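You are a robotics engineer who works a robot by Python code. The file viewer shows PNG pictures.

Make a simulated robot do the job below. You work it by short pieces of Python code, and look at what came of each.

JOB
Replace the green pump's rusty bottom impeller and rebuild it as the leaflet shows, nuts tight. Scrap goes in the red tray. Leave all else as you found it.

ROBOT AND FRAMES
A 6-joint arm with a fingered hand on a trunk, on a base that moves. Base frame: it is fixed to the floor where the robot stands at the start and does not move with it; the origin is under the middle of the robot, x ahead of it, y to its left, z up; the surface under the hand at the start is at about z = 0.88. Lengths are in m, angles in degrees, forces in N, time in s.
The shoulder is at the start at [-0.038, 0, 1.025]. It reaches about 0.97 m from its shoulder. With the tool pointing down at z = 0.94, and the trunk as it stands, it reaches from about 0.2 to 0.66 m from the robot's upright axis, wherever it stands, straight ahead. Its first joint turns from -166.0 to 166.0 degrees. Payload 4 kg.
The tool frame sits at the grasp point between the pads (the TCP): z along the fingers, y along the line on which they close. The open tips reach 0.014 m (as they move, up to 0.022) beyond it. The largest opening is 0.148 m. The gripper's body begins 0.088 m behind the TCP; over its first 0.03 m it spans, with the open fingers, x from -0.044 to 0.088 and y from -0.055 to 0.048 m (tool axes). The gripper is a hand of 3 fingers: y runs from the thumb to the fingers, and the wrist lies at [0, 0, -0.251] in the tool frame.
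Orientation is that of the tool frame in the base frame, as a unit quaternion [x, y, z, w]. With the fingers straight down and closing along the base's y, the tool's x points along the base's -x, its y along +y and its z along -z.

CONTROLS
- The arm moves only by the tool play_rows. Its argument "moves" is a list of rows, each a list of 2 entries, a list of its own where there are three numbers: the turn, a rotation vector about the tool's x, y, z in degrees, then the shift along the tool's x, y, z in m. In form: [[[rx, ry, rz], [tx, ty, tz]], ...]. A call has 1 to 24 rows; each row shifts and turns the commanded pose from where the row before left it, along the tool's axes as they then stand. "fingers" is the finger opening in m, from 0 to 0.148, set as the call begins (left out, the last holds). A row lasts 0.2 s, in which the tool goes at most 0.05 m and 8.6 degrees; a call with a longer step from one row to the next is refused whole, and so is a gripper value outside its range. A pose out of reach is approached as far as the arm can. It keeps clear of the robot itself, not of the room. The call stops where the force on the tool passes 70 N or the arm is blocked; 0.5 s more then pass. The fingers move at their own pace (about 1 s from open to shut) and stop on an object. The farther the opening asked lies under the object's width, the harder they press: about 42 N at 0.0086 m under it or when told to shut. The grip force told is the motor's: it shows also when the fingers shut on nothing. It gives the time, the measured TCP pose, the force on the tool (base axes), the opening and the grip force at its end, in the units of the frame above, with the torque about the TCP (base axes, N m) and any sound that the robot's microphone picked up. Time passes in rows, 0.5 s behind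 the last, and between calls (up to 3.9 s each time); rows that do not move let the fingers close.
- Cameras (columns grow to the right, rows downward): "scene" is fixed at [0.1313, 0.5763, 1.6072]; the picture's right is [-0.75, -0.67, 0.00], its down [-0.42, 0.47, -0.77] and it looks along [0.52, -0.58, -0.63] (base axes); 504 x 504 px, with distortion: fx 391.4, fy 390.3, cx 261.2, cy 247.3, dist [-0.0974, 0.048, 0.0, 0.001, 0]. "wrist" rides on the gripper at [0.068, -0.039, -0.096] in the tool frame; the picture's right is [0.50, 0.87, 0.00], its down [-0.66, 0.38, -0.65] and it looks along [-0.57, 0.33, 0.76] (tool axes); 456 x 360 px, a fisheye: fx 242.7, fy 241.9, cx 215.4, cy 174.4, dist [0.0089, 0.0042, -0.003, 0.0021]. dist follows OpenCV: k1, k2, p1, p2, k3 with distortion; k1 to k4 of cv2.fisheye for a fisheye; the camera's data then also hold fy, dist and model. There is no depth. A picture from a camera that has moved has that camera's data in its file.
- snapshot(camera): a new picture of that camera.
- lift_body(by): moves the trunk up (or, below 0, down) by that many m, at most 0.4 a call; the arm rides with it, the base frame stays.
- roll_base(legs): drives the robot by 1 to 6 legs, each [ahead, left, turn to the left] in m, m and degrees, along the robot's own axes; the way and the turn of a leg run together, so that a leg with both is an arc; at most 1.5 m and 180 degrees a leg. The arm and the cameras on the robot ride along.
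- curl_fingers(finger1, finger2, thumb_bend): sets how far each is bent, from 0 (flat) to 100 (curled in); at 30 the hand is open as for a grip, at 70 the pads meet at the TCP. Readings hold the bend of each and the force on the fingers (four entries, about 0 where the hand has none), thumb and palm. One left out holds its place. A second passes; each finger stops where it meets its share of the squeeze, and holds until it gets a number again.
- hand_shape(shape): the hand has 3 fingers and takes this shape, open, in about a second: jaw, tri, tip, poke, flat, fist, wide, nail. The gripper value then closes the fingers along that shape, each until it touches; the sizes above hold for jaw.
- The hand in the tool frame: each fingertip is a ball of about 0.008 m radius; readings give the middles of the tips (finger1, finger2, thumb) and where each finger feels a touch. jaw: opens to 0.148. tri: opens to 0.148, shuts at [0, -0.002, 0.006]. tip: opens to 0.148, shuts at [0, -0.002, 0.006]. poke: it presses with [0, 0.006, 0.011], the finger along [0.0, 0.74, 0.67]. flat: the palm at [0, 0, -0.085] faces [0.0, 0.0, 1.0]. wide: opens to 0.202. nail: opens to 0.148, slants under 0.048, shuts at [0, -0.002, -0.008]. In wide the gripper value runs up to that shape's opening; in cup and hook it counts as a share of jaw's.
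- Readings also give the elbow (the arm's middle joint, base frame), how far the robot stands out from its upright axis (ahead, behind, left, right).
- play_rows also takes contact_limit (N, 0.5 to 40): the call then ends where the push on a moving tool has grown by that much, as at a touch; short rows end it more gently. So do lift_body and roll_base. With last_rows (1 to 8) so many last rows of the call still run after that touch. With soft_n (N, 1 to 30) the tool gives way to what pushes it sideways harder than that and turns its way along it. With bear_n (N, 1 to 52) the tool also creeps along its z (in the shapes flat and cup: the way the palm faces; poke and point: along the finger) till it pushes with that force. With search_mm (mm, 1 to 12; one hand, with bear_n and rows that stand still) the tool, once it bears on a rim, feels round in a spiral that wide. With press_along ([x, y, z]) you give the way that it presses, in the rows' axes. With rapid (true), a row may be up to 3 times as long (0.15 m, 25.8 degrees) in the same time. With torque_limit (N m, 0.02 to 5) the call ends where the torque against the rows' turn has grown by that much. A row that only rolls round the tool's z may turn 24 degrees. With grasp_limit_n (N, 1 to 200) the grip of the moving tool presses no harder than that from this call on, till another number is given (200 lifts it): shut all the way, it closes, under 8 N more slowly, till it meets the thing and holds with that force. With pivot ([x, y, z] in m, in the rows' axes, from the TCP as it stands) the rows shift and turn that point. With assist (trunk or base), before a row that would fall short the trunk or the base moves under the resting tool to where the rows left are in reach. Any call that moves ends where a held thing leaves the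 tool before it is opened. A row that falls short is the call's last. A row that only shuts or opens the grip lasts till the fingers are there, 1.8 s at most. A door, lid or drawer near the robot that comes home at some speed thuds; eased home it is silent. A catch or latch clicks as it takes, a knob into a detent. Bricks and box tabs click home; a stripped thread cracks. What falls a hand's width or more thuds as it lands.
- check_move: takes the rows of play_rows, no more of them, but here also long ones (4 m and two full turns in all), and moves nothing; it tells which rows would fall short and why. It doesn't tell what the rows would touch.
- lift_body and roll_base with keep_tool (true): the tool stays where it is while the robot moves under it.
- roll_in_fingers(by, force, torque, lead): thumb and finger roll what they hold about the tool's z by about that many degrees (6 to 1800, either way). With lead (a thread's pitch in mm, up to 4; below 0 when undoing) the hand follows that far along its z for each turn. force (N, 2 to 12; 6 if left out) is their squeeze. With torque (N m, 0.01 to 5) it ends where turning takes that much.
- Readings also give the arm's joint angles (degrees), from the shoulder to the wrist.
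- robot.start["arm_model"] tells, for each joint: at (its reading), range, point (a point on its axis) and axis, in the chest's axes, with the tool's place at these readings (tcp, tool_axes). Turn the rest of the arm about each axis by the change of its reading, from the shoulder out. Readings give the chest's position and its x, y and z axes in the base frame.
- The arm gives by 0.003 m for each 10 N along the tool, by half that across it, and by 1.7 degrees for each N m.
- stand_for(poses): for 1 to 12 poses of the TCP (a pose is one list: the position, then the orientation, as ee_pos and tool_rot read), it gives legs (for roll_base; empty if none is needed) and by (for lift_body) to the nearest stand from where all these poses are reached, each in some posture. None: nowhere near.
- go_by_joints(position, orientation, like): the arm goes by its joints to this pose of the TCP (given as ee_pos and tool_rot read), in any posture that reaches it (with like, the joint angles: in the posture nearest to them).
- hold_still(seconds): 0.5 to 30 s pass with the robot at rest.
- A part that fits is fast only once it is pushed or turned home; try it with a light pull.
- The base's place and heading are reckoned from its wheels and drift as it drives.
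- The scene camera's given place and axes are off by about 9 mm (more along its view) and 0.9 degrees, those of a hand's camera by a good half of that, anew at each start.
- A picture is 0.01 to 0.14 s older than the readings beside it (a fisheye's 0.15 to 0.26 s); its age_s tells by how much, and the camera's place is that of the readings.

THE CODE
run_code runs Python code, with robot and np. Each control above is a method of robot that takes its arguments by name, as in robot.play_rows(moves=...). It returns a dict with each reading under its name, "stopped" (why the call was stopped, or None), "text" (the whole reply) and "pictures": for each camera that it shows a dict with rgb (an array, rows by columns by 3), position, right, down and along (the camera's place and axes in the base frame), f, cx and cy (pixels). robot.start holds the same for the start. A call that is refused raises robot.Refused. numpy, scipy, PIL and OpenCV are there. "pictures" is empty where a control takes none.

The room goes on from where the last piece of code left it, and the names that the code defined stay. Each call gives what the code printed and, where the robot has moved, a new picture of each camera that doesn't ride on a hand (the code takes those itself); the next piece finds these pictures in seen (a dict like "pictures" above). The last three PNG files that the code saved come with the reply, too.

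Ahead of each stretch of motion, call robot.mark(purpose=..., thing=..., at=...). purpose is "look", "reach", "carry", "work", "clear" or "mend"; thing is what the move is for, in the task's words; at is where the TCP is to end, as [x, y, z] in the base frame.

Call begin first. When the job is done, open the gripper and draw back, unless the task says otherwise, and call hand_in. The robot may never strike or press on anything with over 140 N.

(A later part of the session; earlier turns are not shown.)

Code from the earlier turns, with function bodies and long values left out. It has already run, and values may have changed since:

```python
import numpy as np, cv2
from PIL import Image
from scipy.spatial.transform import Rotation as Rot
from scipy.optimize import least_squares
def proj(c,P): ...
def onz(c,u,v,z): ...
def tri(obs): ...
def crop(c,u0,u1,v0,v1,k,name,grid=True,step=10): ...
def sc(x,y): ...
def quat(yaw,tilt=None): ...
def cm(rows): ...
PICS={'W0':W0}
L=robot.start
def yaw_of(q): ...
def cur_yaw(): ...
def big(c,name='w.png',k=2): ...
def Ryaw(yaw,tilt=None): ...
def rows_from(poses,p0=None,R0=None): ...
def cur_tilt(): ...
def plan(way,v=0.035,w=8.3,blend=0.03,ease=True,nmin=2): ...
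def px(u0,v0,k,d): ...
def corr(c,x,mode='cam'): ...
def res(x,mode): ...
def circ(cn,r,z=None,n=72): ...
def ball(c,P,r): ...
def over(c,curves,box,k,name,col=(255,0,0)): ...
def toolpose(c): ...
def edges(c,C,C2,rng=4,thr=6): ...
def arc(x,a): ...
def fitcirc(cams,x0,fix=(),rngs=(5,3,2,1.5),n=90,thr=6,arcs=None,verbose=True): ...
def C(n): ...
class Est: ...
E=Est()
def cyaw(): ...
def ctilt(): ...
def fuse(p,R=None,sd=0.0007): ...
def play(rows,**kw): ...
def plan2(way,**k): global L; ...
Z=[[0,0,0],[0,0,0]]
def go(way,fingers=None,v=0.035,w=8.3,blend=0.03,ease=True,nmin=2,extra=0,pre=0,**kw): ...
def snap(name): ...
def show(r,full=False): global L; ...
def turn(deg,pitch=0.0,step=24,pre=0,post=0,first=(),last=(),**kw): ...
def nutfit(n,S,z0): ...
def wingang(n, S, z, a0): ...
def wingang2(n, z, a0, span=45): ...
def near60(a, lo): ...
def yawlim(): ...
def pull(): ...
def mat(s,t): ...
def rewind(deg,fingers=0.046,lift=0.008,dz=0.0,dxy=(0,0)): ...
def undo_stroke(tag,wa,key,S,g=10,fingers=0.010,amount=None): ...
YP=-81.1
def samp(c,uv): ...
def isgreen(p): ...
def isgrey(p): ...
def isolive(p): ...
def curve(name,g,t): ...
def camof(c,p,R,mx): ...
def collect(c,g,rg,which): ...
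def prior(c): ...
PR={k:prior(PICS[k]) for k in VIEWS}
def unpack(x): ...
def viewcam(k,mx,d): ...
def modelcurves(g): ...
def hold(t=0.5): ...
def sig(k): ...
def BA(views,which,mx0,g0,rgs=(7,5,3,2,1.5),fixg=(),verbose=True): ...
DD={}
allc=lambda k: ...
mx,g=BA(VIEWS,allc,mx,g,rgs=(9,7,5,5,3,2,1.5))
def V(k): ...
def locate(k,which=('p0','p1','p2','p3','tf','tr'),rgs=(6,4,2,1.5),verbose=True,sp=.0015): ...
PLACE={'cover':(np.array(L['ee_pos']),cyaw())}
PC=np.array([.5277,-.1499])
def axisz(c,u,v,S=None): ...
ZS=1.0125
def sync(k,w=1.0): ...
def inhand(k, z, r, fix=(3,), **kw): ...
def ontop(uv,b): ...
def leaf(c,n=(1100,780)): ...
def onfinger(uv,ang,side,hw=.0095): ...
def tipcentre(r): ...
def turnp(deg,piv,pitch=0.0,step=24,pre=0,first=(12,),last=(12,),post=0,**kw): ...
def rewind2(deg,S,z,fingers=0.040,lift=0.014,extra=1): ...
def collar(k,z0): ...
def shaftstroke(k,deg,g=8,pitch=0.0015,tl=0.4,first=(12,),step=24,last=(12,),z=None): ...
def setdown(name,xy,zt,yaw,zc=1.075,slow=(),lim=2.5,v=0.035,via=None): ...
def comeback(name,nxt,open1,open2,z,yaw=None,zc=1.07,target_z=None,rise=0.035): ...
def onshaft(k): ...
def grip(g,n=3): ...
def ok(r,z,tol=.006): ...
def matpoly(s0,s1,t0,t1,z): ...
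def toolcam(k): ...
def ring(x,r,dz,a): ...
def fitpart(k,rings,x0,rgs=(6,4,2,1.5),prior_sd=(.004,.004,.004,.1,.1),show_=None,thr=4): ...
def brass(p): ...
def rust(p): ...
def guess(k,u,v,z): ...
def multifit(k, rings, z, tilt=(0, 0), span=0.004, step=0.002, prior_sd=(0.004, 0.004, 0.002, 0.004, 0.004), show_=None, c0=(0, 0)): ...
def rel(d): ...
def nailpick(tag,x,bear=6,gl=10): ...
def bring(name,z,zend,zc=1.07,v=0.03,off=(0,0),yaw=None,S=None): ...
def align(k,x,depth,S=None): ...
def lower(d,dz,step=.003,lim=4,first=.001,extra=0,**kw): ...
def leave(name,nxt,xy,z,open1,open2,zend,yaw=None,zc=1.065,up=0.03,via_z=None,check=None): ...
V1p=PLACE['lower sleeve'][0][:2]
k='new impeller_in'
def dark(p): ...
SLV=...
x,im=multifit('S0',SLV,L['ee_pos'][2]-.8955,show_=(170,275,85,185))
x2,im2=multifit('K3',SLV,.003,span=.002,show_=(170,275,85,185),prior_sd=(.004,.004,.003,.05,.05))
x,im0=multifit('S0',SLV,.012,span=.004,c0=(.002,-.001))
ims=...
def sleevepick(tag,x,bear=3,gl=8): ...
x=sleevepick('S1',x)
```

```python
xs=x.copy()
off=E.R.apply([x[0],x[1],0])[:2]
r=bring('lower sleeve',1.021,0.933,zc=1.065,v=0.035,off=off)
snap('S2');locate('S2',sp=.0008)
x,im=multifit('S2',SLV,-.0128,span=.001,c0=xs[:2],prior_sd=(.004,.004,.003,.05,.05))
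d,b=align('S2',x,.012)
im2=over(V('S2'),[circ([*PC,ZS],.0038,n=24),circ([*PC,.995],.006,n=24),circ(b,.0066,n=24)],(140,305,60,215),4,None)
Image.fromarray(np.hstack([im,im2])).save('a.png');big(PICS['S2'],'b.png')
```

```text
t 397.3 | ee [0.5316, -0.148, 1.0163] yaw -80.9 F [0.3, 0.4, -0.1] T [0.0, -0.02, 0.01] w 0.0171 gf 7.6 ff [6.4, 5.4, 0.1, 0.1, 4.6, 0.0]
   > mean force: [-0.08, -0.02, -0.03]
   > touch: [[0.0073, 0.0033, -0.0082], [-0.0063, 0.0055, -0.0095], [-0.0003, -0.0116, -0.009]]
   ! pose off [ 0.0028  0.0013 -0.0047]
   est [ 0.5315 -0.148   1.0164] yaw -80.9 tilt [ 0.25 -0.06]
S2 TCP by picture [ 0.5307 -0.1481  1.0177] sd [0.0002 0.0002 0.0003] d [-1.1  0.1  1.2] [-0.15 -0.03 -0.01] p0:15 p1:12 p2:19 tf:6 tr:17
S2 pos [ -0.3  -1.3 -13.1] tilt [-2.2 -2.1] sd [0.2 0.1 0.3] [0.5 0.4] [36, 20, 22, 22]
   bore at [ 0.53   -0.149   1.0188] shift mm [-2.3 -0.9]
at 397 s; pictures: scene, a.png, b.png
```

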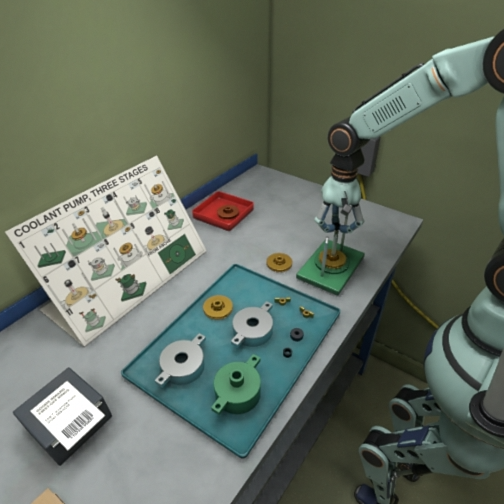

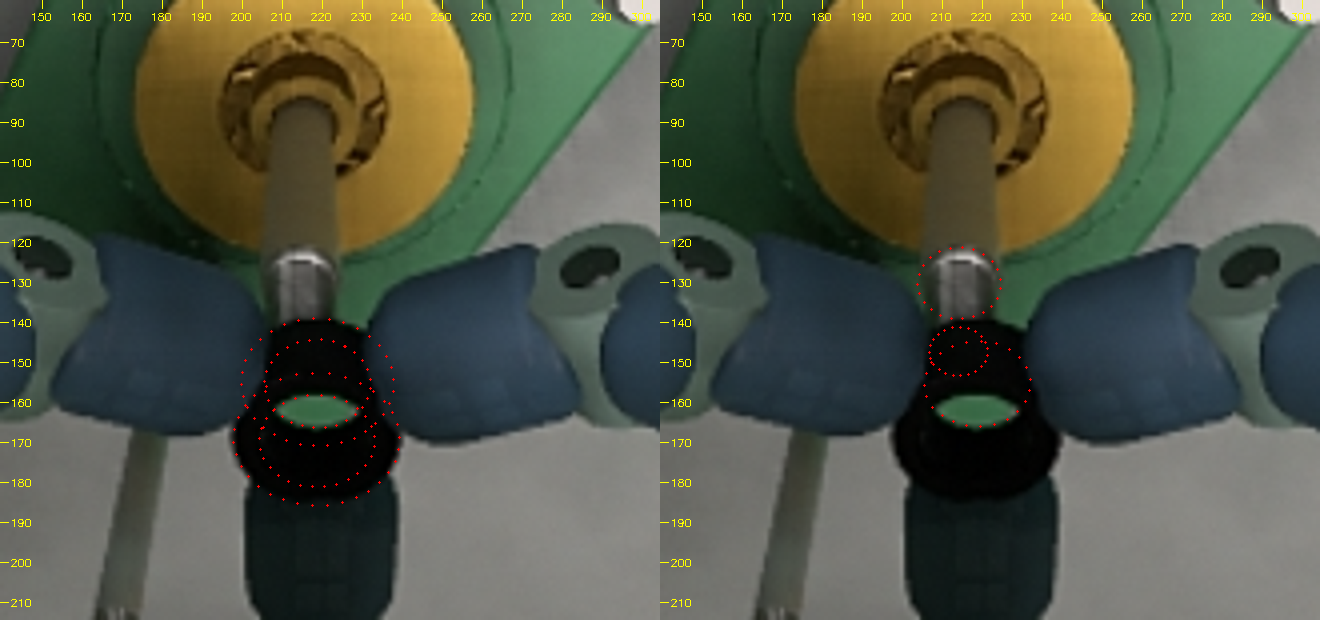

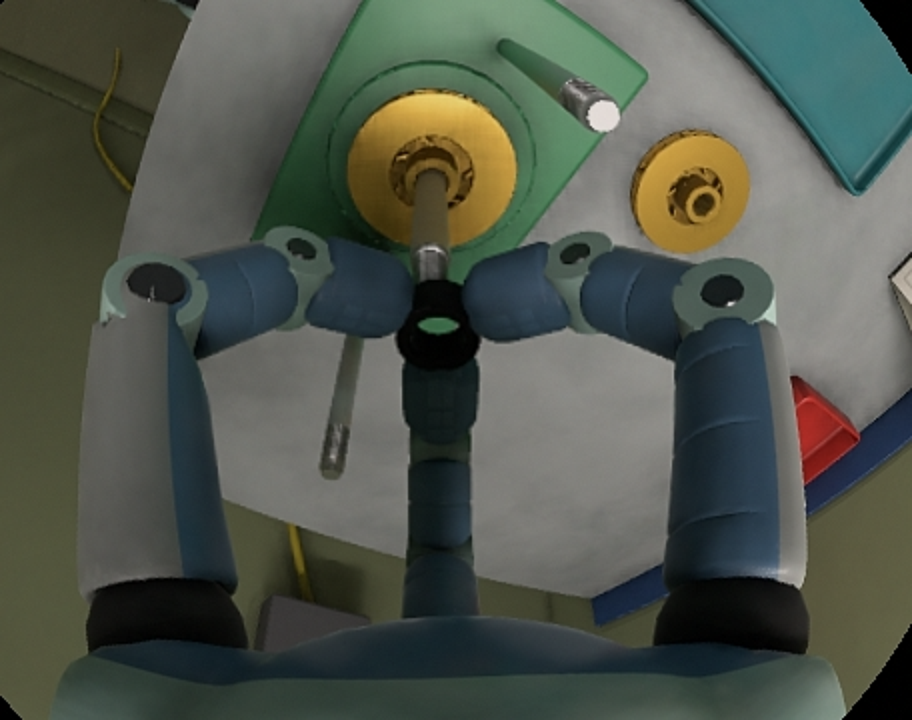

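```python
sync('S2')
r=lower(d,0.019,step=.003,lim=3,extra=1)
snap('S3');locate('S3',sp=.0008)
x,im=multifit('S3',SLV,-.0128,span=.001,c0=xs[:2],prior_sd=(.004,.004,.003,.05,.05))
onshaft('S3')
d,b=align('S3',x,.012)
im2=over(V('S3'),[circ([*PC,ZS],.0038,n=24),circ([*PC,.995],.006,n=24),circ(b,.0066,n=24)],(140,305,60,215),4,None)
Image.fromarray(np.hstack([im,im2])).save('a.png')
```

```text
t 399.6 | ee [0.5279, -0.1514, 0.9998] yaw -80.9 F [0.4, 1.1, 0.0] T [0.0, 0.0, 0.0] w 0.0168 gf 7.6 ff [8.1, 5.9, 0.0, 0.0, 4.1, 0.0]
   > touch: [[0.0083, 0.0048, -0.0077], [-0.0071, 0.0058, -0.0091], [0.001, -0.0115, -0.0093]]
   > stopped in row 8: the force on the tool changed by as much as was asked; the commanded pose now lies on the row's line, as far along as the tool got
   est [ 0.5282 -0.1497  0.9998] yaw -80.9 tilt [0.24 0.  ]
S3 TCP by picture [ 0.5274 -0.1505  0.9997] sd [0.0002 0.0002 0.0003] d [-0.5  0.  -0.3] [-0.04  0.03  0.02] p0:12 p1:13 p2:17 tf:7 tr:18
S3 pos [ -0.   -0.9 -13.4] tilt [-1.2  0.1] sd [0.2 0.2 0.3] [0.7 0.6] [38, 23, 16, 10]
   shaft seen off by [-0.   0.3]
   bore at [ 0.5268 -0.1509  1.0011] shift mm [0.9 1. ]
at 400 s; pictures: scene, a.png
```

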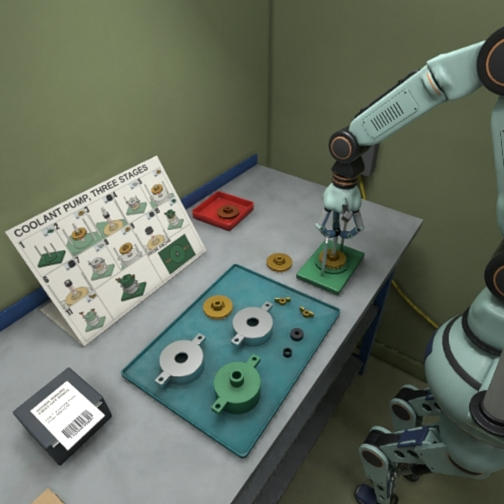

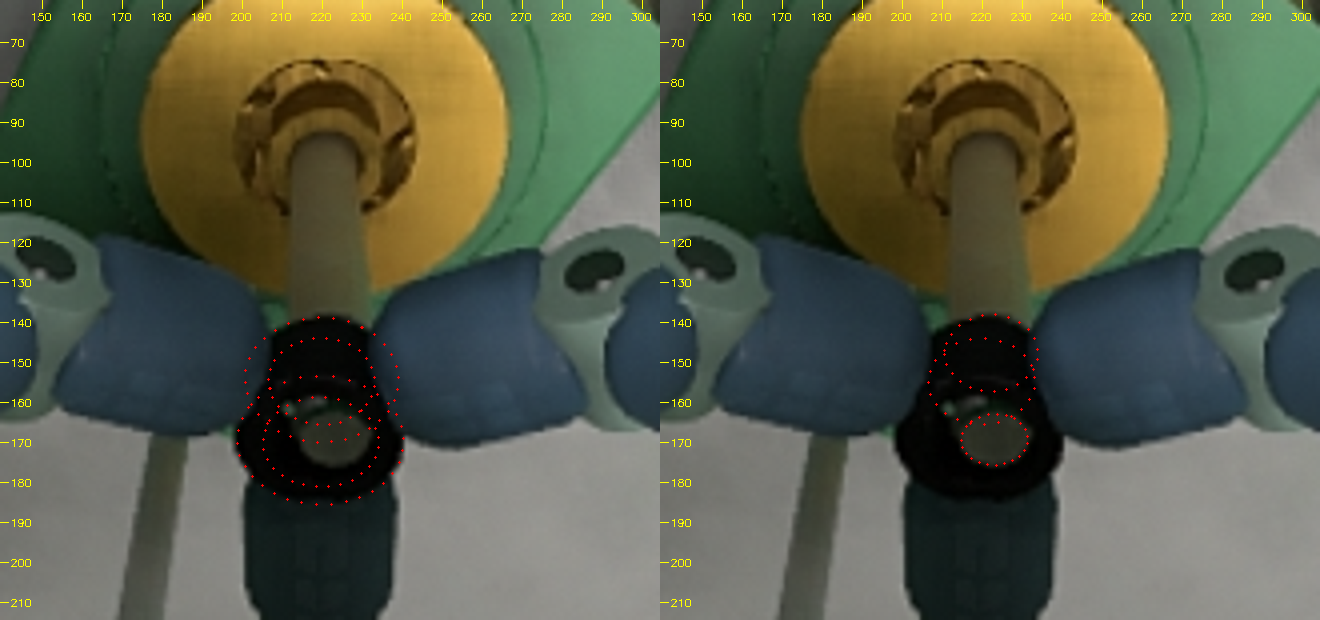

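```python
def slide(d,dz,lim=4,slow0=3,step=.005,slow1=3,over=.003,**kw):
    rows=[[[0,0,0],E.R.inv().apply([d[0],d[1],-.001]).tolist()]]
    mid=dz+over-.001-slow0*.003-slow1*.0025;n=max(0,int(np.ceil(mid/step)))
    st=[.003]*slow0+([mid/n]*n if n else [])+[.0025]*slow1
    rows+=[[[0,0,0],E.R.inv().apply([0,0,-s]).tolist()] for s in st]
    return play(rows,contact_limit=lim,**kw)
r=slide(d*.85,b[2]-.933)
snap('S4');locate('S4',sp=.0008)
big(PICS['S4'],'b.png')
```

```text
t 403.8 | ee [0.5297, -0.1498, 0.9308] yaw -80.9 F [-1.2, -0.2, 0.3] T [-0.02, -0.03, 0.02] w 0.0174 gf 7.7 ff [6.8, 6.1, 0.0, 0.0, 4.3, 0.1]
   > touch: [[0.0077, 0.0051, -0.0089], [-0.0065, 0.0049, -0.0082], [0.0008, -0.0109, -0.009]]
   > stopped in row 18: the force on the tool changed by as much as was asked; the commanded pose now lies on the row's line, as far along as the tool got
   est [ 0.5288 -0.1499  0.9308] yaw -80.9 tilt [0.22 0.  ]
S4 TCP by picture [ 0.5288 -0.1494  0.9318] sd [0.0001 0.0001 0.0001] d [-0.4  0.4  0.8] [-0.04  0.03  0.05] p0:17 p1:13 p2:13 p3:21 tf:14 tr:6
at 404 s; pictures: scene, b.png
```

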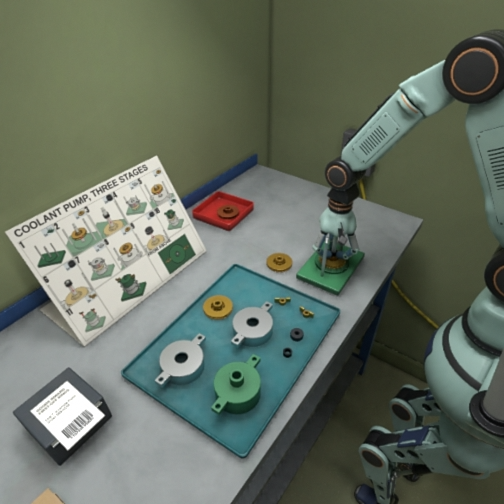

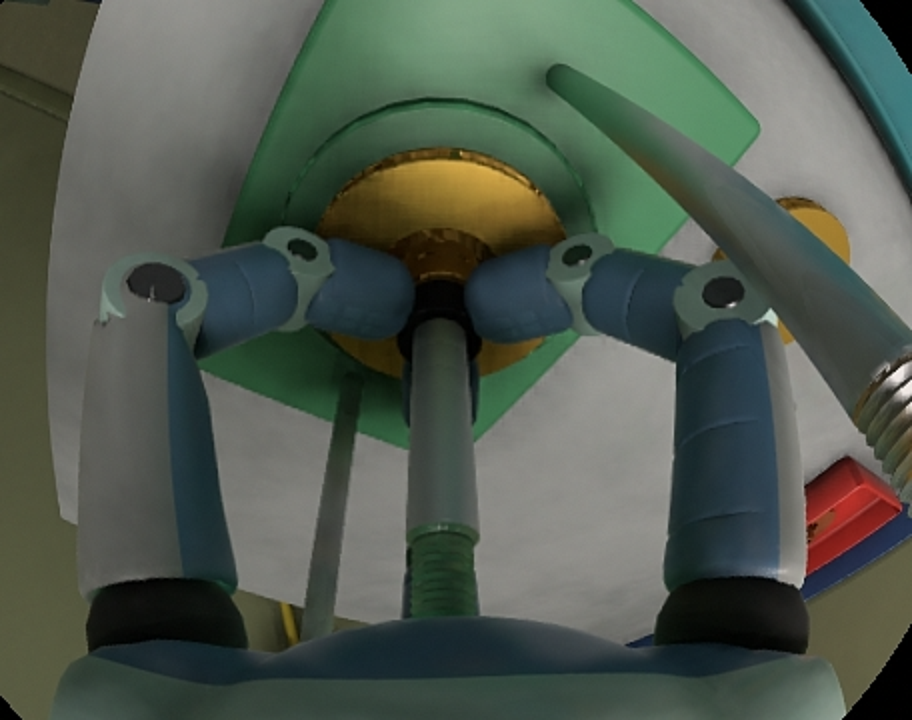

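```python
sync('S4')
pl=PLACE['lower casing'][0]
r=leave('lower sleeve','lower casing',pl[:2],0.945,0.036,0.110,0.9104,yaw=-81.25,zc=1.065)
print(r['fingertips'],tipcentre(r))
snap('L0')
k='lower sleeve_in';locate(k,sp=.0008)
im=over(V(k),[circ([*PC,.945],.0095,n=30),circ([*PC,.933],.0095,n=30),circ([*PC,.924],.035,n=60)],(160,290,40,170),5,None)
Image.fromarray(im).save('b.png')
ims=[cv2.resize(PICS[k]['rgb'],None,fx=1.5,fy=1.5,interpolation=cv2.INTER_CUBIC) for k in ['L0','lower casing_down','J2','J3']]
Image.fromarray(np.vstack([np.hstack(ims[:2]),np.hstack(ims[2:])])).save('a.png')
```

```text
t 406.7 | ee [0.5287, -0.1525, 1.0191] yaw -80.9 F [-0.7, 0.8, -0.8] T [-0.02, 0.01, 0.02] w 0.0346 gf 0.0 ff [0.1, 0.1, 0.0, 0.0, 0.0, 0.1]
   est [ 0.5281 -0.151   1.0196] yaw -80.9 tilt [0.04 0.  ]
t 409.8 | ee [0.5407, 0.157, 0.9444] yaw -80.9 F [-0.1, -0.1, 0.1] T [-0.01, -0.02, -0.01] w 0.1081 gf 0.1 ff [0.0, 0.0, 0.0, 0.0, 0.0, 0.0]
   > mean force: [0.24, -0.05, -0.52]
   est [0.5409 0.1559 0.9447] yaw -81.2 tilt [ 0.   -0.04]
[[0.0547, 0.0327, 0.0066], [-0.0535, 0.0304, 0.0062], [-0.0006, -0.0628, 0.0054]] (array([ 0.0013, -0.0001]), np.float64(0.06270418938183613))
lower sleeve_in TCP by picture [ 0.529  -0.1511  1.0194] sd [0.0002 0.0002 0.0002] d [0.5 0.3 0.1] [ 0.01 -0.03  0.07] p0:23 p1:12 p2:19 p3:11 tf:6 tr:19
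at 410 s; pictures: scene, b.png, a.png
```

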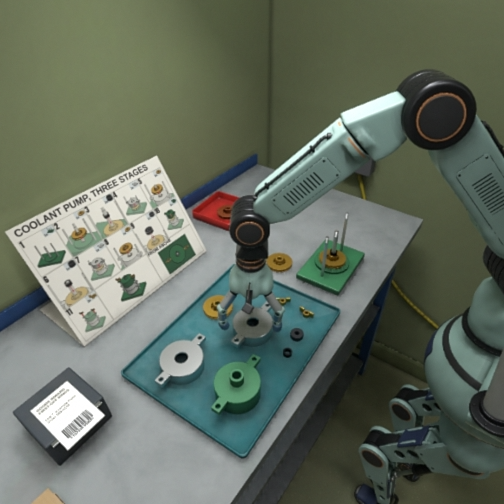

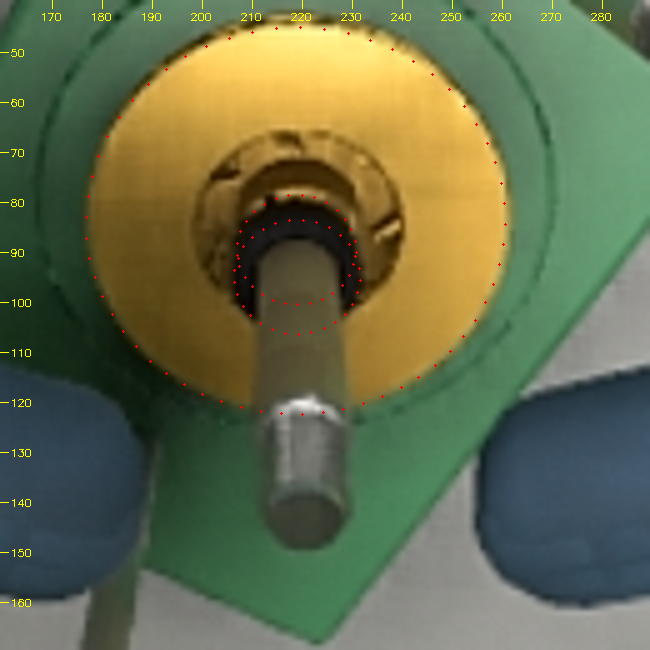

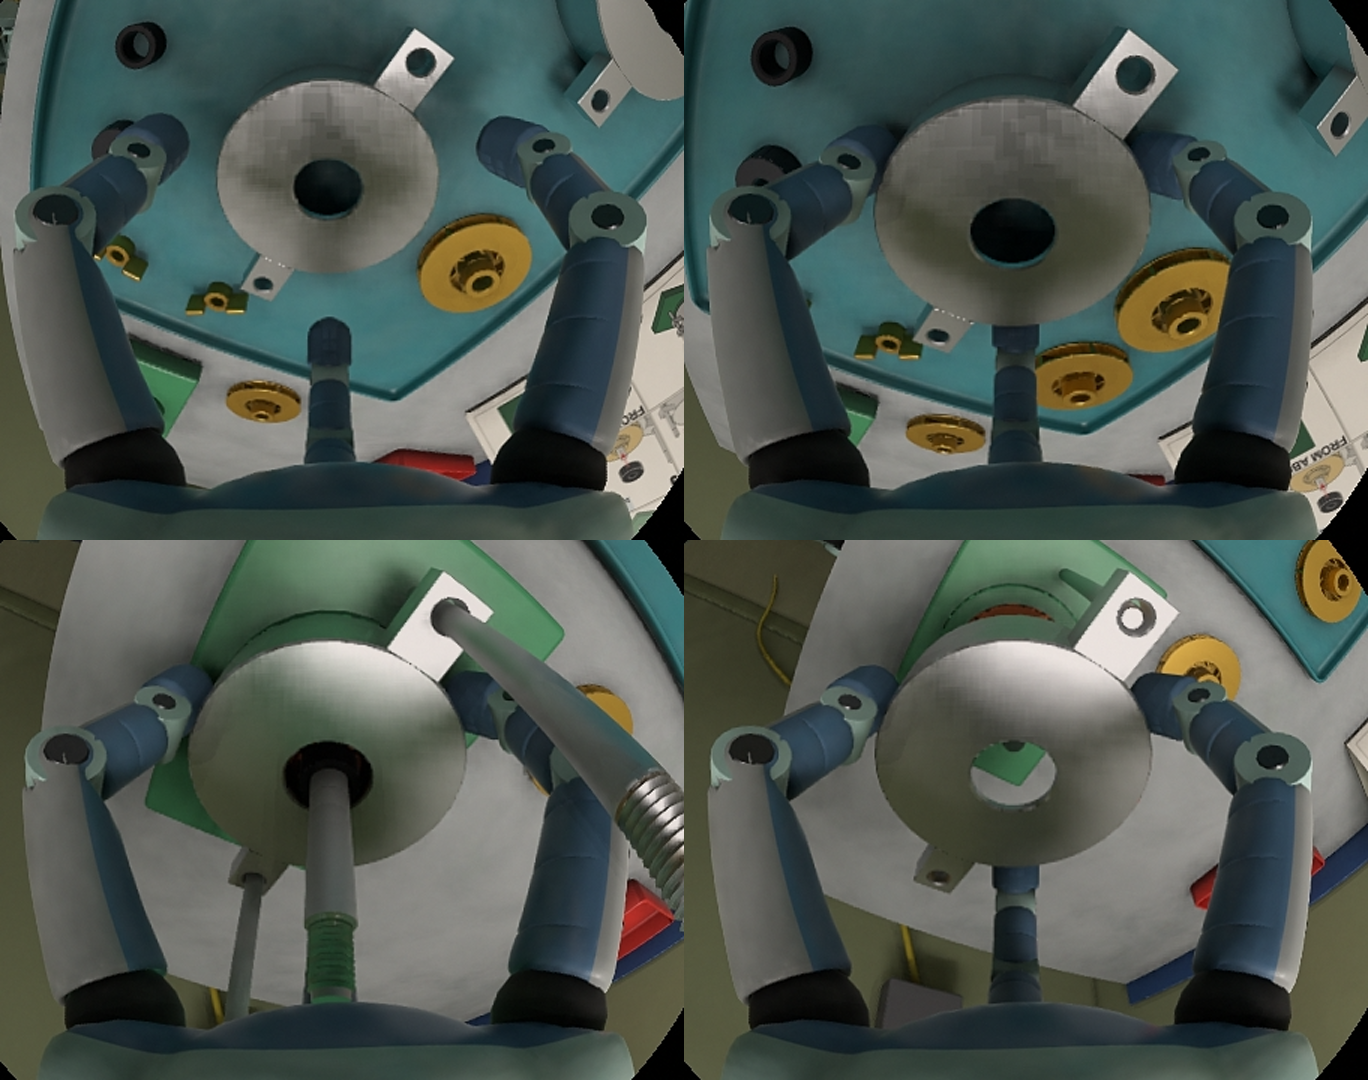

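```python
for k in ['L0','J3','lower casing_down']:
    c=toolcam(k)
    if k=='L0':
        for (u,v) in [(421/1.5,62/1.5),(262/1.5,283/1.5),(328/1.5,188/1.5)]:
            print(k,[guess(k,u,v,z).round(4) for z in (.029,.034,.039)])
    if k=='J3':
        for (u,v) in [((1136-684)/1.5,(617-540)/1.5),((938-684)/1.5,(878-540)/1.5),((1013-684)/1.5,(775-540)/1.5)]:
            print(k,[guess(k,u,v,z).round(4) for z in (-.005,0,.005)])
a=crop(PICS['J3'],240,340,10,110,6,None);b_=crop(PICS['J3'],130,230,160,260,6,None)
c_=crop(PICS['L0'],230,330,0,100,6,None);d_=crop(PICS['L0'],130,230,130,230,6,None)
Image.fromarray(np.vstack([np.hstack([a,b_]),np.hstack([c_,d_])])).save('a.png')
```

```text
L0 [array([0.0604, 0.0007, 0.029 ]), array([0.0603, 0.0022, 0.034 ]), array([0.0603, 0.0037, 0.039 ])]
L0 [array([-0.0621, -0.0025,  0.029 ]), array([-0.0669, -0.0011,  0.034 ]), array([-0.0717,  0.0002,  0.039 ])]
L0 [array([-0.0002, -0.0009,  0.029 ]), array([-0.0026,  0.0005,  0.034 ]), array([-0.005 ,  0.0019,  0.039 ])]
J3 [array([ 0.062 , -0.0003, -0.005 ]), array([0.0621, 0.0017, 0.    ]), array([0.0622, 0.0037, 0.005 ])]
J3 [array([-0.0619, -0.0019, -0.005 ]), array([-0.0684, -0.    ,  0.    ]), array([-0.075 ,  0.0019,  0.005 ])]
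J3 [array([ 0.0013, -0.0017, -0.005 ]), array([-0.0019,  0.0002,  0.    ]), array([-0.0051,  0.0021,  0.005 ])]
at 410 s; pictures: a.png
```

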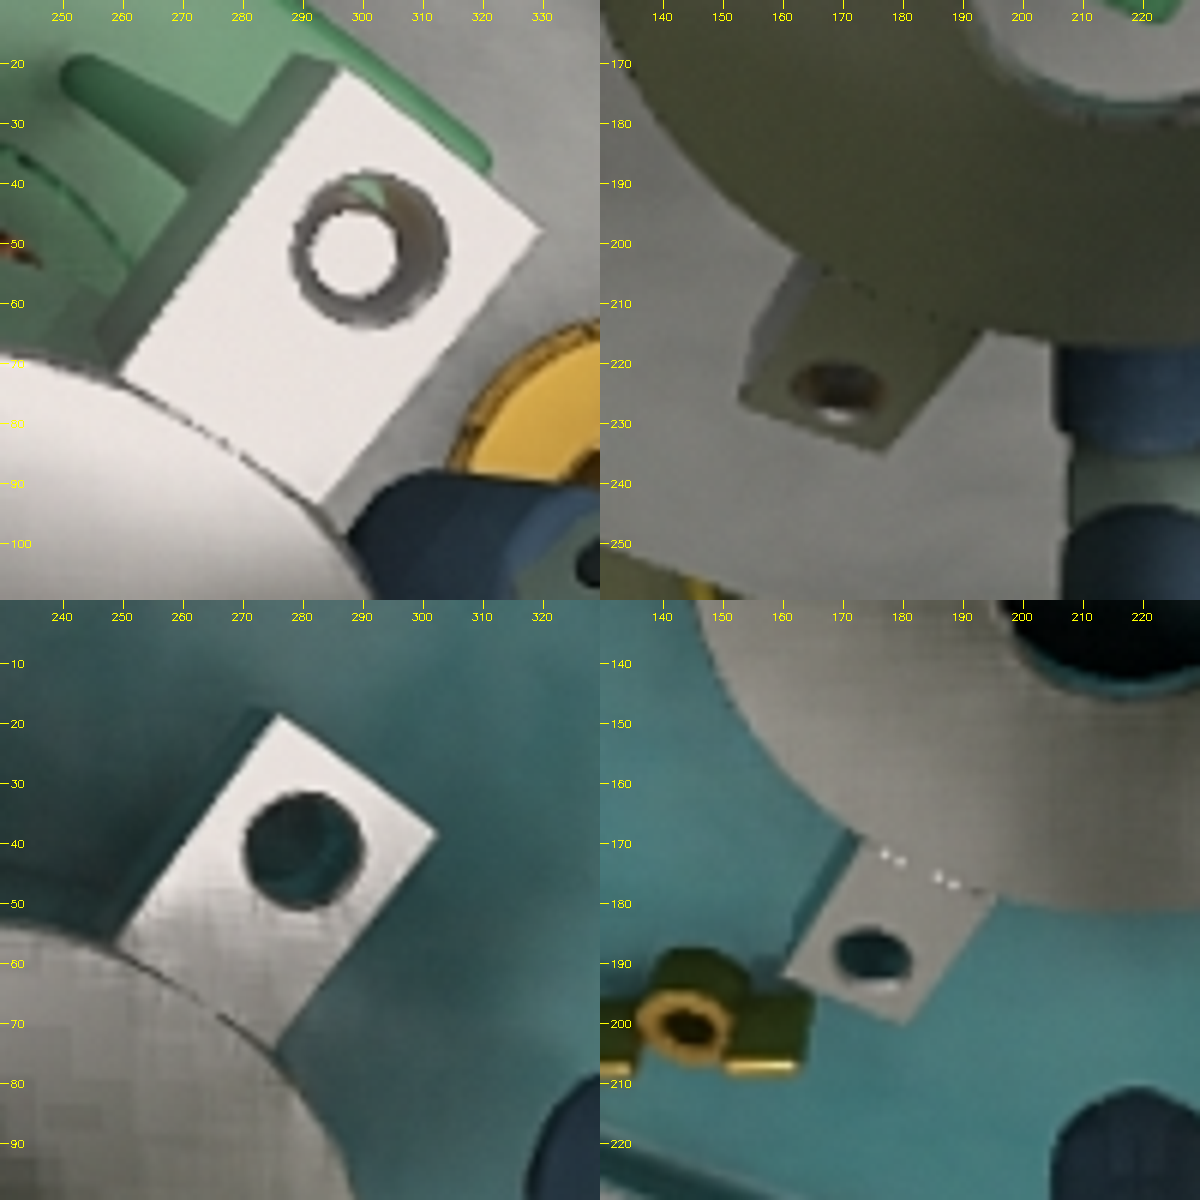

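```python
def cpts(nm,t,s):
    z=np.zeros(len(t))
    if nm=='o': return np.c_[s['r']*np.cos(t),s['r']*np.sin(t),z]
    if nm=='h': return np.c_[s['rh']*np.cos(t),s['rh']*np.sin(t),z+s.get('zh',0)]
    sg=1 if nm[1]=='+' else -1;z=z+s.get('ze',0)
    if nm[0]=='e': return np.c_[sg*s['dh']+s['re']*np.cos(t),s['re']*np.sin(t),z]
    if nm[0]=='a': return np.c_[sg*(.049+t*(s['le']-.051)),np.full(len(t),s['hw']),z]
    if nm[0]=='b': return np.c_[sg*(.049+t*(s['le']-.051)),np.full(len(t),-s['hw']),z]
    if nm[0]=='c': return np.c_[np.full(len(t),sg*s['le']),(2*t-1)*(s['hw']-.0015),z]
def ar(*arcs,st=4): return np.concatenate([np.radians(np.arange(a,b+.1,st)) for a,b in arcs])
CT={'o':ar((-75,-18),(18,160),(200,280)),'h':ar((-110,50),st=8),'e+':ar((0,350),st=10),'e-':ar((0,345),st=15),
    'a+':np.linspace(0,1,14),'b+':np.linspace(0,1,14),'c+':np.linspace(0,1,10),'a-':np.linspace(.1,1,8),'c-':np.linspace(0,1,8)}
CS=dict(r=.045,rh=.0135,dh=.062,re=.0052,hw=.009,le=.073)
def body(x,P): return x[:3]+Rot.from_rotvec(x[3:6]).apply(P)
def fitcas(k,x0,s=None,free=(),T=None,rgs=(5,3,2,1.5),psd=(.004,.004,.004,.05,.05,.05),thr=4,box=(110,340,0,250),zoom=3):
    s=dict(CS if s is None else s);T=CT if T is None else T;c=toolcam(k);x=np.r_[x0,[s[f] for f in free]];x00=x.copy();sd0=np.r_[psd,[.002]*len(free)]
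    def sh(y): d=dict(s);d.update(zip(free,y[6:]));return d
    for rg in rgs:
        D=[]
        for nm,t in T.items():
            e,n,okk=edges(c,body(x,cpts(nm,t,sh(x))),body(x,cpts(nm,t+1e-3,sh(x))),min(rg,3) if nm[0]=='e' else rg,thr);D.append((nm,t[okk],e[okk],n[okk]))
        w=max(.4,rg/5)
        def f(y):
            q=np.concatenate([((proj(c,body(y,cpts(nm,t,sh(y))))-e)*n).sum(1) for nm,t,e,n in D if len(t)]);return np.r_[np.sign(q)*w*np.sqrt(np.log1p((q/w)**2))/.5,(y-x00)/sd0]
        S=least_squares(f,x,x_scale=sd0);x=S.x
    sd=np.sqrt(np.diag(np.linalg.inv(S.jac.T@S.jac)))
    print(k,'pos',(x[:3]*1000).round(1),'rot',np.degrees(x[3:6]).round(2),'sd',(sd[:3]*1000).round(1),np.degrees(sd[3:6]).round(2),{f:round(v*1000,2) for f,v in zip(free,x[6:])},[len(d[1]) for d in D],'res %.2f'%np.median(abs(S.fun)*.5))
    return x[:6],over(c,[body(x,cpts(nm,t,sh(x))) for nm,t in T.items()],box,zoom,None)
ims=[]
for k,x0 in [('J3',[0,-.001,-.005,0,0,.012]),('L0',[-.001,-.001,.029,0,0,.025]),('lower casing_down',[0,-.001,-.005,0,0,.012])]:
    xx,im=fitcas(k,np.array(x0,float),free=('rh','dh','re','hw','le'));ims.append(im)
Image.fromarray(np.hstack(ims[:2])).save('a.png')
```

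```text
J3 pos [ 0.2 -1.2 -5.3] rot [0.18 0.37 0.52] sd [0.1 0.1 0.1] [0.16 0.14 0.08] {'rh': np.float64(14.27), 'dh': np.float64(61.78), 're': np.float64(5.4), 'hw': np.float64(8.76), 'le': np.float64(70.43)} [70, 20, 36, 13, 14, 14, 10, 8, 8] res 0.22
L0 pos [-1.6 -0.7 29.4] rot [0.07 0.17 1.14] sd [0.1 0.1 0.2] [0.22 0.2  0.09] {'rh': np.float64(14.13), 'dh': np.float64(61.81), 're': np.float64(5.37), 'hw': np.float64(8.75), 'le': np.float64(70.56)} [72, 21, 36, 19, 14, 14, 10, 8, 8] res 0.21
lower casing_down pos [ 0.5 -1.6 -4.8] rot [-0.06  0.02  0.69] sd [0.1 0.1 0.2] [0.17 0.15 0.08] {'rh': np.float64(14.29), 'dh': np.float64(61.91), 're': np.float64(5.47), 'hw': np.float64(8.77), 'le': np.float64(70.62)} [63, 20, 34, 10, 14, 14, 10, 8, 8] res 0.16
at 410 s; pictures: a.png
```

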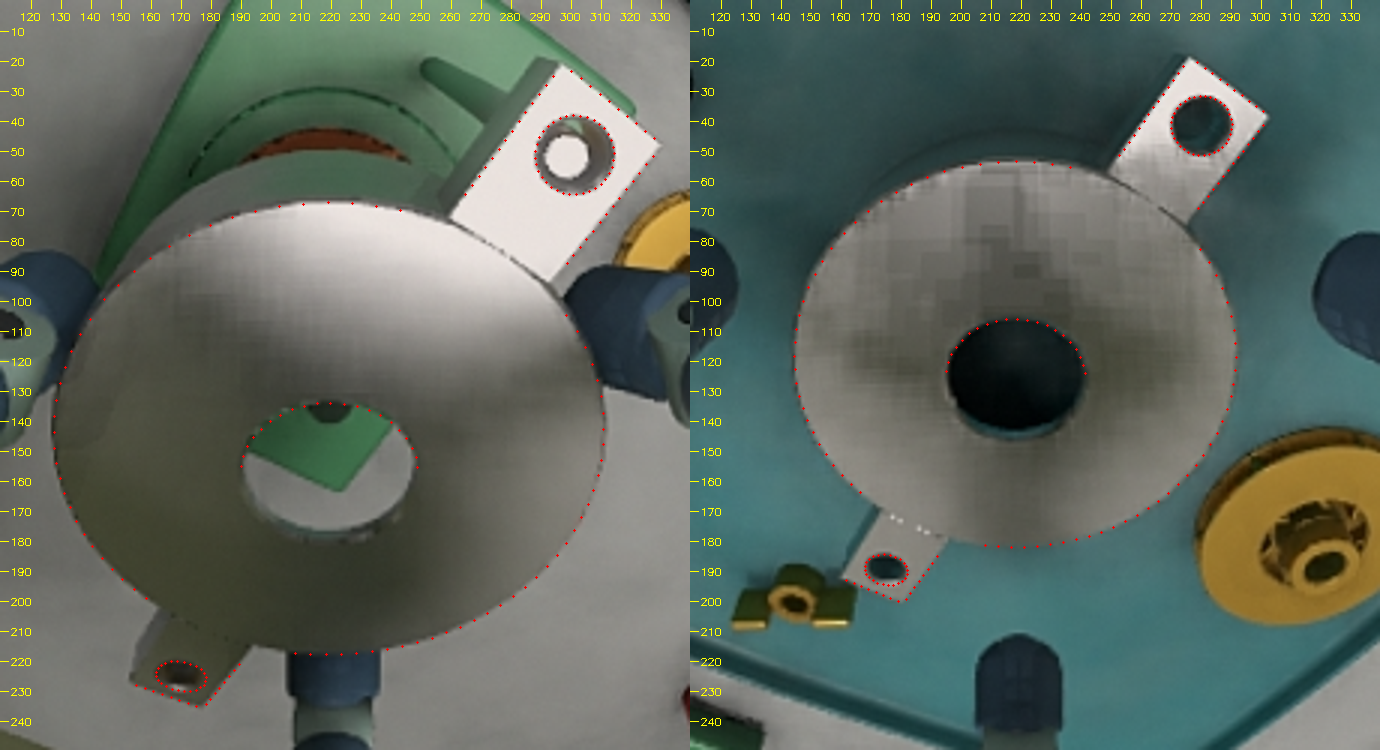

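```python
CS.update(rh=.01425,dh=.06185,re=.0054,hw=.00876,le=.0705)
def caspick(tag,xx,g=18,s=None,T=None,inhand=(0.0003,-0.0013,-0.0052),rz=0.5):
    p=rel(xx[:3]-np.array(inhand));y=cyaw()-(np.degrees(xx[5])-rz)
    go([(p,y)],v=0.018,extra=1)
    snap(tag+'a');xa,im0=fitcas(tag+'a',np.r_[inhand,0,0,np.radians(rz)],s=s,T=T)
    d=xa[:3]-np.array(inhand);rows=[[[0,0,0],d.tolist()]] if np.linalg.norm(d)>.0008 and np.linalg.norm(d)<.005 else []
    r=play(rows+[Z]*5,fingers=0.0,grasp_limit_n=g)
    f=r['finger forces']
    if min(f[0],f[1],f[4])<0.45*g: r=play([Z]*3)
    print(r['fingertips'],tipcentre(r))
    r=play([[[0,0,0],[0,0,-0.004]]]*2+[Z]*2)
    snap(tag+'b');xb,im1=fitcas(tag+'b',np.r_[inhand,0,0,np.radians(rz)],s=s,T=T)
    Image.fromarray(np.hstack([im0,im1])).save('a.png');return xb
xx,_=fitcas('L0',np.array([-.0016,-.0007,.0294,0,0,.02]))
xc=caspick('L1',xx)
```

```text
L0 pos [-1.7 -0.7 29.4] rot [0.09 0.16 1.13] sd [0.  0.1 0.1] [0.2  0.17 0.07] {} [72, 21, 36, 17, 14, 14, 10, 8, 8] res 0.22
t 410.7 | ee [0.5408, 0.1525, 0.9092] yaw -82.0 F [-0.1, 0.3, 0.1] T [-0.02, -0.04, -0.01] w 0.1081 gf 0.1 ff [0.1, 0.1, 0.1, 0.0, 0.0, 0.0]
   est [0.5415 0.1538 0.9099] yaw -81.8 tilt [-0.04 -0.  ]
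L1a pos [ 2.  -1.  -4.5] rot [-0.23  0.22  0.26] sd [0.  0.1 0.1] [0.15 0.11 0.06] {} [67, 20, 36, 15, 14, 14, 10, 8, 8] res 0.21
t 412.5 | ee [0.54, 0.1566, 0.908] yaw -82.0 F [1.2, 0.1, 0.0] T [0.02, 0.01, 0.01] w 0.0853 gf 18.2 ff [16.1, 15.3, 0.0, 0.0, 14.7, 0.0]
   > mean force: [0.71, -0.16, 0.06]
   > touch: [[0.039, 0.0215, 0.0055], [-0.038, 0.0209, 0.0055], [0.0012, -0.0486, 0.0059]]
   est [0.5411 0.1558 0.9089] yaw -81.8 tilt [-0.07 -0.01]
[[0.0432, 0.0252, 0.0061], [-0.0418, 0.024, 0.0055], [-0.0005, -0.0532, 0.0058]] (array([ 0.0011, -0.0027]), np.float64(0.050520288570068475))
t 413.5 | ee [0.5412, 0.1565, 0.9166] yaw -82.0 F [1.1, -0.2, -4.6] T [0.01, 0.0, 0.02] w 0.0854 gf 18.5 ff [15.9, 15.2, 0.1, 0.1, 14.8, 0.0]
   > mean force: [0.17, 0.23, -4.91]
   > touch: [[0.0393, 0.0218, 0.0062], [-0.0382, 0.0216, 0.0056], [0.001, -0.0485, 0.006]]
   est [0.5411 0.156  0.917 ] yaw -81.9 tilt [-0.07 -0.03]
L1b pos [-0.  -1.8 -5.8] rot [-0.2   0.35  0.29] sd [0.  0.1 0.1] [0.15 0.11 0.06] {} [66, 19, 36, 11, 14, 14, 10, 8, 8] res 0.22
at 414 s; pictures: scene, a.png
```

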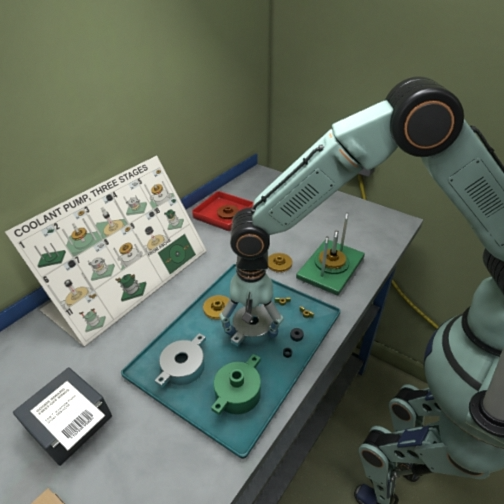

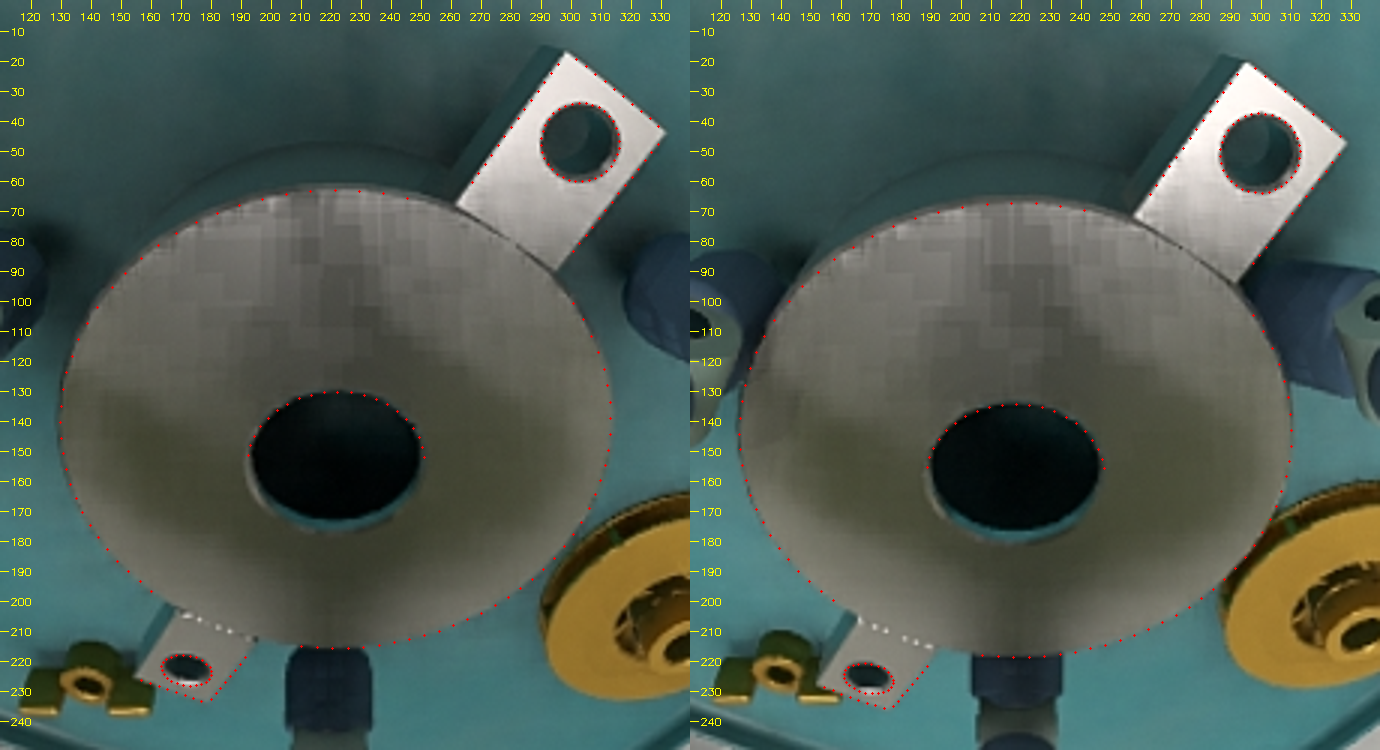

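```python
def casalign(k,xc,s=None,T=None,dz=0.011):
    """shift and turn that put the ear holes on the studs"""
    s=CS if s is None else s
    t=PR[k][0]+DD[k][:3];R=Rot.from_rotvec(DD[k][3:])*PR[k][1]
    H=t+R.apply(body(xc,np.array([[s['dh'],0,dz],[-s['dh'],0,dz]])))
    A_=np.array([g['ax'],g['ay']]);B_=np.array([g['bx'],g['by']])
    u=H[0,:2]-H[1,:2];v=B_-A_;da=np.degrees(np.arctan2(v[1],v[0])-np.arctan2(u[1],u[0]));d=(A_+B_)/2-H[:,:2].mean(0)
    print('   holes',H.round(4).tolist(),'shift mm',(d*1000).round(1),'turn',round(da,2));return d,da,H
off=E.R.apply([xc[0],xc[1],0])[:2]
r=bring('lower casing',1.048,0.936,zc=1.088,v=0.03,off=off,yaw=-81.0)
snap('L2');locate('L2',sp=.0008)
xc,im=fitcas('L2',xc,rgs=(3,2,1.5))
d,da,H=casalign('L2',xc)
im2=over(V('L2'),modelcurves(g)[2:]+[circ([*PC,ZS],.0038,n=24)],(110,340,0,250),3,None)
Image.fromarray(np.hstack([im,im2])).save('a.png')
```

```text
t 417.4 | ee [0.5289, -0.1502, 1.0468] yaw -80.8 F [0.3, 0.1, -4.7] T [0.01, 0.01, 0.02] w 0.0851 gf 17.9 ff [17.6, 15.6, 0.1, 0.0, 14.7, 0.0]
   > mean force: [0.17, 0.11, -5.52]
   > touch: [[0.039, 0.0224, 0.0065], [-0.036, 0.0214, 0.0056], [0.0014, -0.0484, 0.0049]]
   est [ 0.5292 -0.1499  1.0481] yaw -80.9 tilt [0.08 0.01]
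L2 TCP by picture [ 0.5289 -0.1511  1.0464] sd [0.0003 0.0002 0.0004] d [-0.  -0.6 -0.5] [ 0.07  0.02 -0.01] p1:9 p2:14 p3:9 tr:21
L2 pos [ 0.4 -1.7 -5.5] rot [0.16 0.44 0.09] sd [0.  0.1 0.1] [0.14 0.11 0.06] {} [70, 17, 35, 15, 14, 14, 10, 8, 8] res 0.22
   holes [[0.5172, -0.0898, 1.0417], [0.5369, -0.2119, 1.04]] shift mm [0.6 0.8] turn -0.46
at 417 s; pictures: scene, a.png
```

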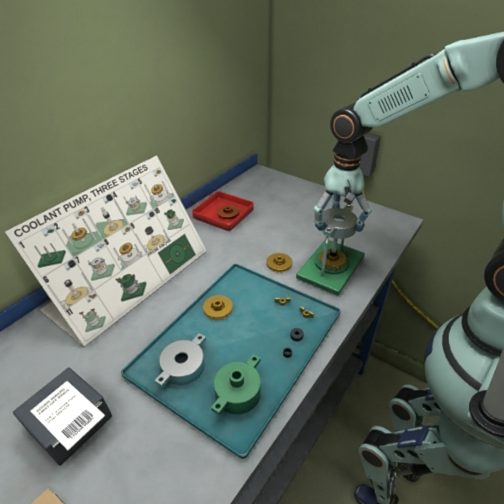

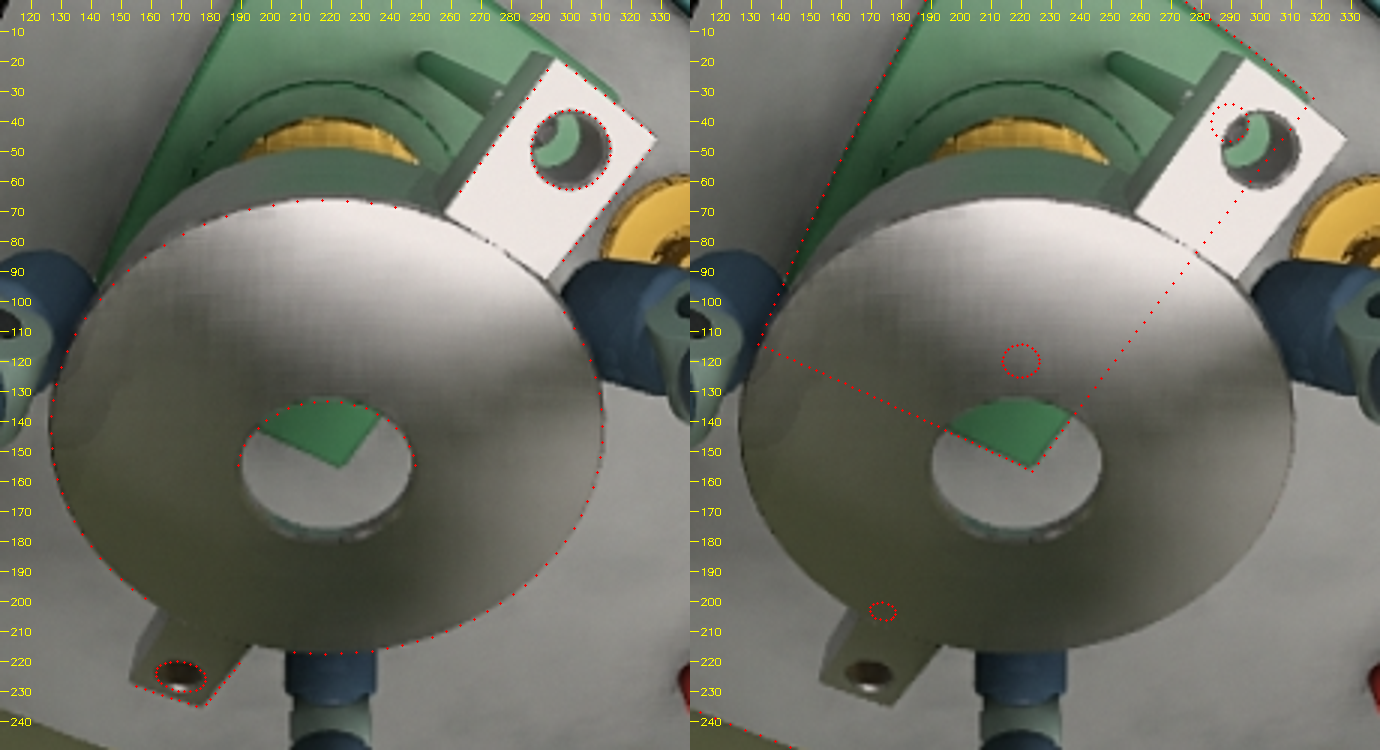

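```python
for k in ['J2','J3','F2','F3']:
    locate(k,sp=.0008)
    x_,_=fitcas(k,np.array([0.0002,-.0012,-.0053,0,0,.01]));casalign(k,x_)
    c=V(k)
    if k in('J3','F3'): print(fitcirc([c],[g['bx'],g['by'],1.032,.003],fix=(2,),rngs=(3,2,1.5)))
```

```text
J2 TCP by picture [ 0.5289 -0.1495  0.9367] sd [0.0001 0.0001 0.0002] d [-0.6  0.7  1. ] [-0.04 -0.    0.03] p1:13 p2:12 p3:15 tr:6
J2 pos [-0.  -1.7 -5.9] rot [0.14 0.06 0.45] sd [0.  0.1 0.1] [0.15 0.13 0.06] {} [63, 21, 26, 19, 8, 14, 10, 8, 6] res 0.22
   holes [[0.5176, -0.0888, 0.9317], [0.5368, -0.211, 0.9314]] shift mm [ 0.4 -0.2] turn -0.23
J3 TCP by picture [ 0.5286 -0.1497  1.0302] sd [0.0002 0.0002 0.0003] d [-0.3  0.1  0.7] [ 0.01 -0.02  0.01] p0:6 p1:13 p2:12 p3:10 tr:20
J3 pos [ 0.2 -1.2 -5.2] rot [0.17 0.4  0.52] sd [0.  0.1 0.1] [0.14 0.11 0.06] {} [70, 20, 36, 13, 14, 14, 10, 8, 8] res 0.21
   holes [[0.5178, -0.0886, 1.0251], [0.5368, -0.2108, 1.0239]] shift mm [ 0.3 -0.4] turn -0.14
circle [ 0.5189 -0.0893  1.032   0.003 ] n 90 med res 0.02
[ 0.5189 -0.0893  1.032   0.003 ]
F2 TCP by picture [ 0.5268 -0.1479  0.9693] sd [0.0002 0.0002 0.0006] d [-1.1  0.7  0.4] [ 0.    0.01 -0.04] p1:14 p2:17 tr:9
F2 pos [-0.6 -0.6 -6.3] rot [-2.09 -0.08 -1.13] sd [0.1 0.1 0.2] [0.19 0.19 0.08] {} [47, 4, 9, 20, 3, 13, 1, 8, 6] res 0.24
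   holes [[0.5158, -0.0876, 0.9645], [0.5376, -0.2093, 0.9648]] shift mm [ 0.9 -1.6] turn -1.44
F3 TCP by picture [ 0.5281 -0.1493  1.0292] sd [0.0002 0.0002 0.0003] d [-0.3  0.1  0.3] [-0.02  0.03 -0.03] p0:6 p1:13 p2:13 p3:10 tf:6 tr:20
F3 pos [-2.2 -0.  -5.3] rot [-0.    0.34 -0.11] sd [0.  0.1 0.1] [0.15 0.11 0.06] {} [66, 19, 36, 17, 14, 14, 10, 8, 8] res 0.22
   holes [[0.5186, -0.0903, 1.0238], [0.5382, -0.2124, 1.0232]] shift mm [-0.8  1.3] turn -0.39
circle [ 0.5189 -0.0893  1.032   0.003 ] n 90 med res 0.03
[ 0.5189 -0.0893  1.032   0.003 ]
at 417 s; pictures: none, as the robot has not moved
```

```python
sync('L2')
def lowerturn(d,da,dz,step=.003,lim=5,extra=1,first=.002):
    n=int(np.ceil((dz-first)/step));Rn=E.R*Rot.from_rotvec([0,0,-da],degrees=True)
    rows=[[[0,0,float(-da)],E.R.inv().apply([d[0],d[1],-first]).tolist()]]+[[[0,0,0],Rn.inv().apply([0,0,-(dz-first)/n]).tolist()]]*n+[Z]*extra
    return play(rows,contact_limit=lim)
r=lowerturn(d*.85,-0.5,0.021)
snap('L3');locate('L3',sp=.0008)
xc,im=fitcas('L3',xc,rgs=(3,2,1.5))
d,da,H=casalign('L3',xc)
print(fitcirc([V('L3')],[g['bx'],g['by'],1.032,.003],fix=(2,),rngs=(3,2,1.5)))
im2=over(V('L3'),modelcurves(g)[2:]+[circ([*PC,ZS],.0038,n=24)],(110,340,0,250),3,None)
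Image.fromarray(np.hstack([im,im2])).save('a.png')
```

```text
t 419.4 | ee [0.5303, -0.1501, 1.0255] yaw -81.2 F [-0.2, -0.8, -4.7] T [0.04, -0.02, 0.0] w 0.085 gf 17.8 ff [17.4, 16.4, 0.0, 0.1, 14.6, 0.0]
   > touch: [[0.0388, 0.0235, 0.0058], [-0.0372, 0.0207, 0.0057], [0.0005, -0.0483, 0.0058]]
   est [ 0.5296 -0.1503  1.0268] yaw -81.4 tilt [0.13 0.04]
L3 TCP by picture [ 0.5303 -0.15    1.0271] sd [0.0002 0.0002 0.0003] d [ 0.4 -0.2  1.4] [ 0.02 -0.01 -0.03] p0:6 p1:12 p2:16 p3:10 tf:6 tr:20
L3 pos [ 0.3 -1.6 -5.4] rot [0.02 0.43 0.44] sd [0.  0.  0.1] [0.14 0.11 0.06] {} [69, 20, 36, 20, 14, 14, 10, 8, 8] res 0.22
   holes [[0.5197, -0.0886, 1.0222], [0.5375, -0.211, 1.0208]] shift mm [-1.  -0.2] turn 0.45
circle [ 0.5189 -0.0893  1.032   0.0031] n 90 med res 0.02
[ 0.5189 -0.0893  1.032   0.0031]
at 419 s; pictures: scene, a.png
```

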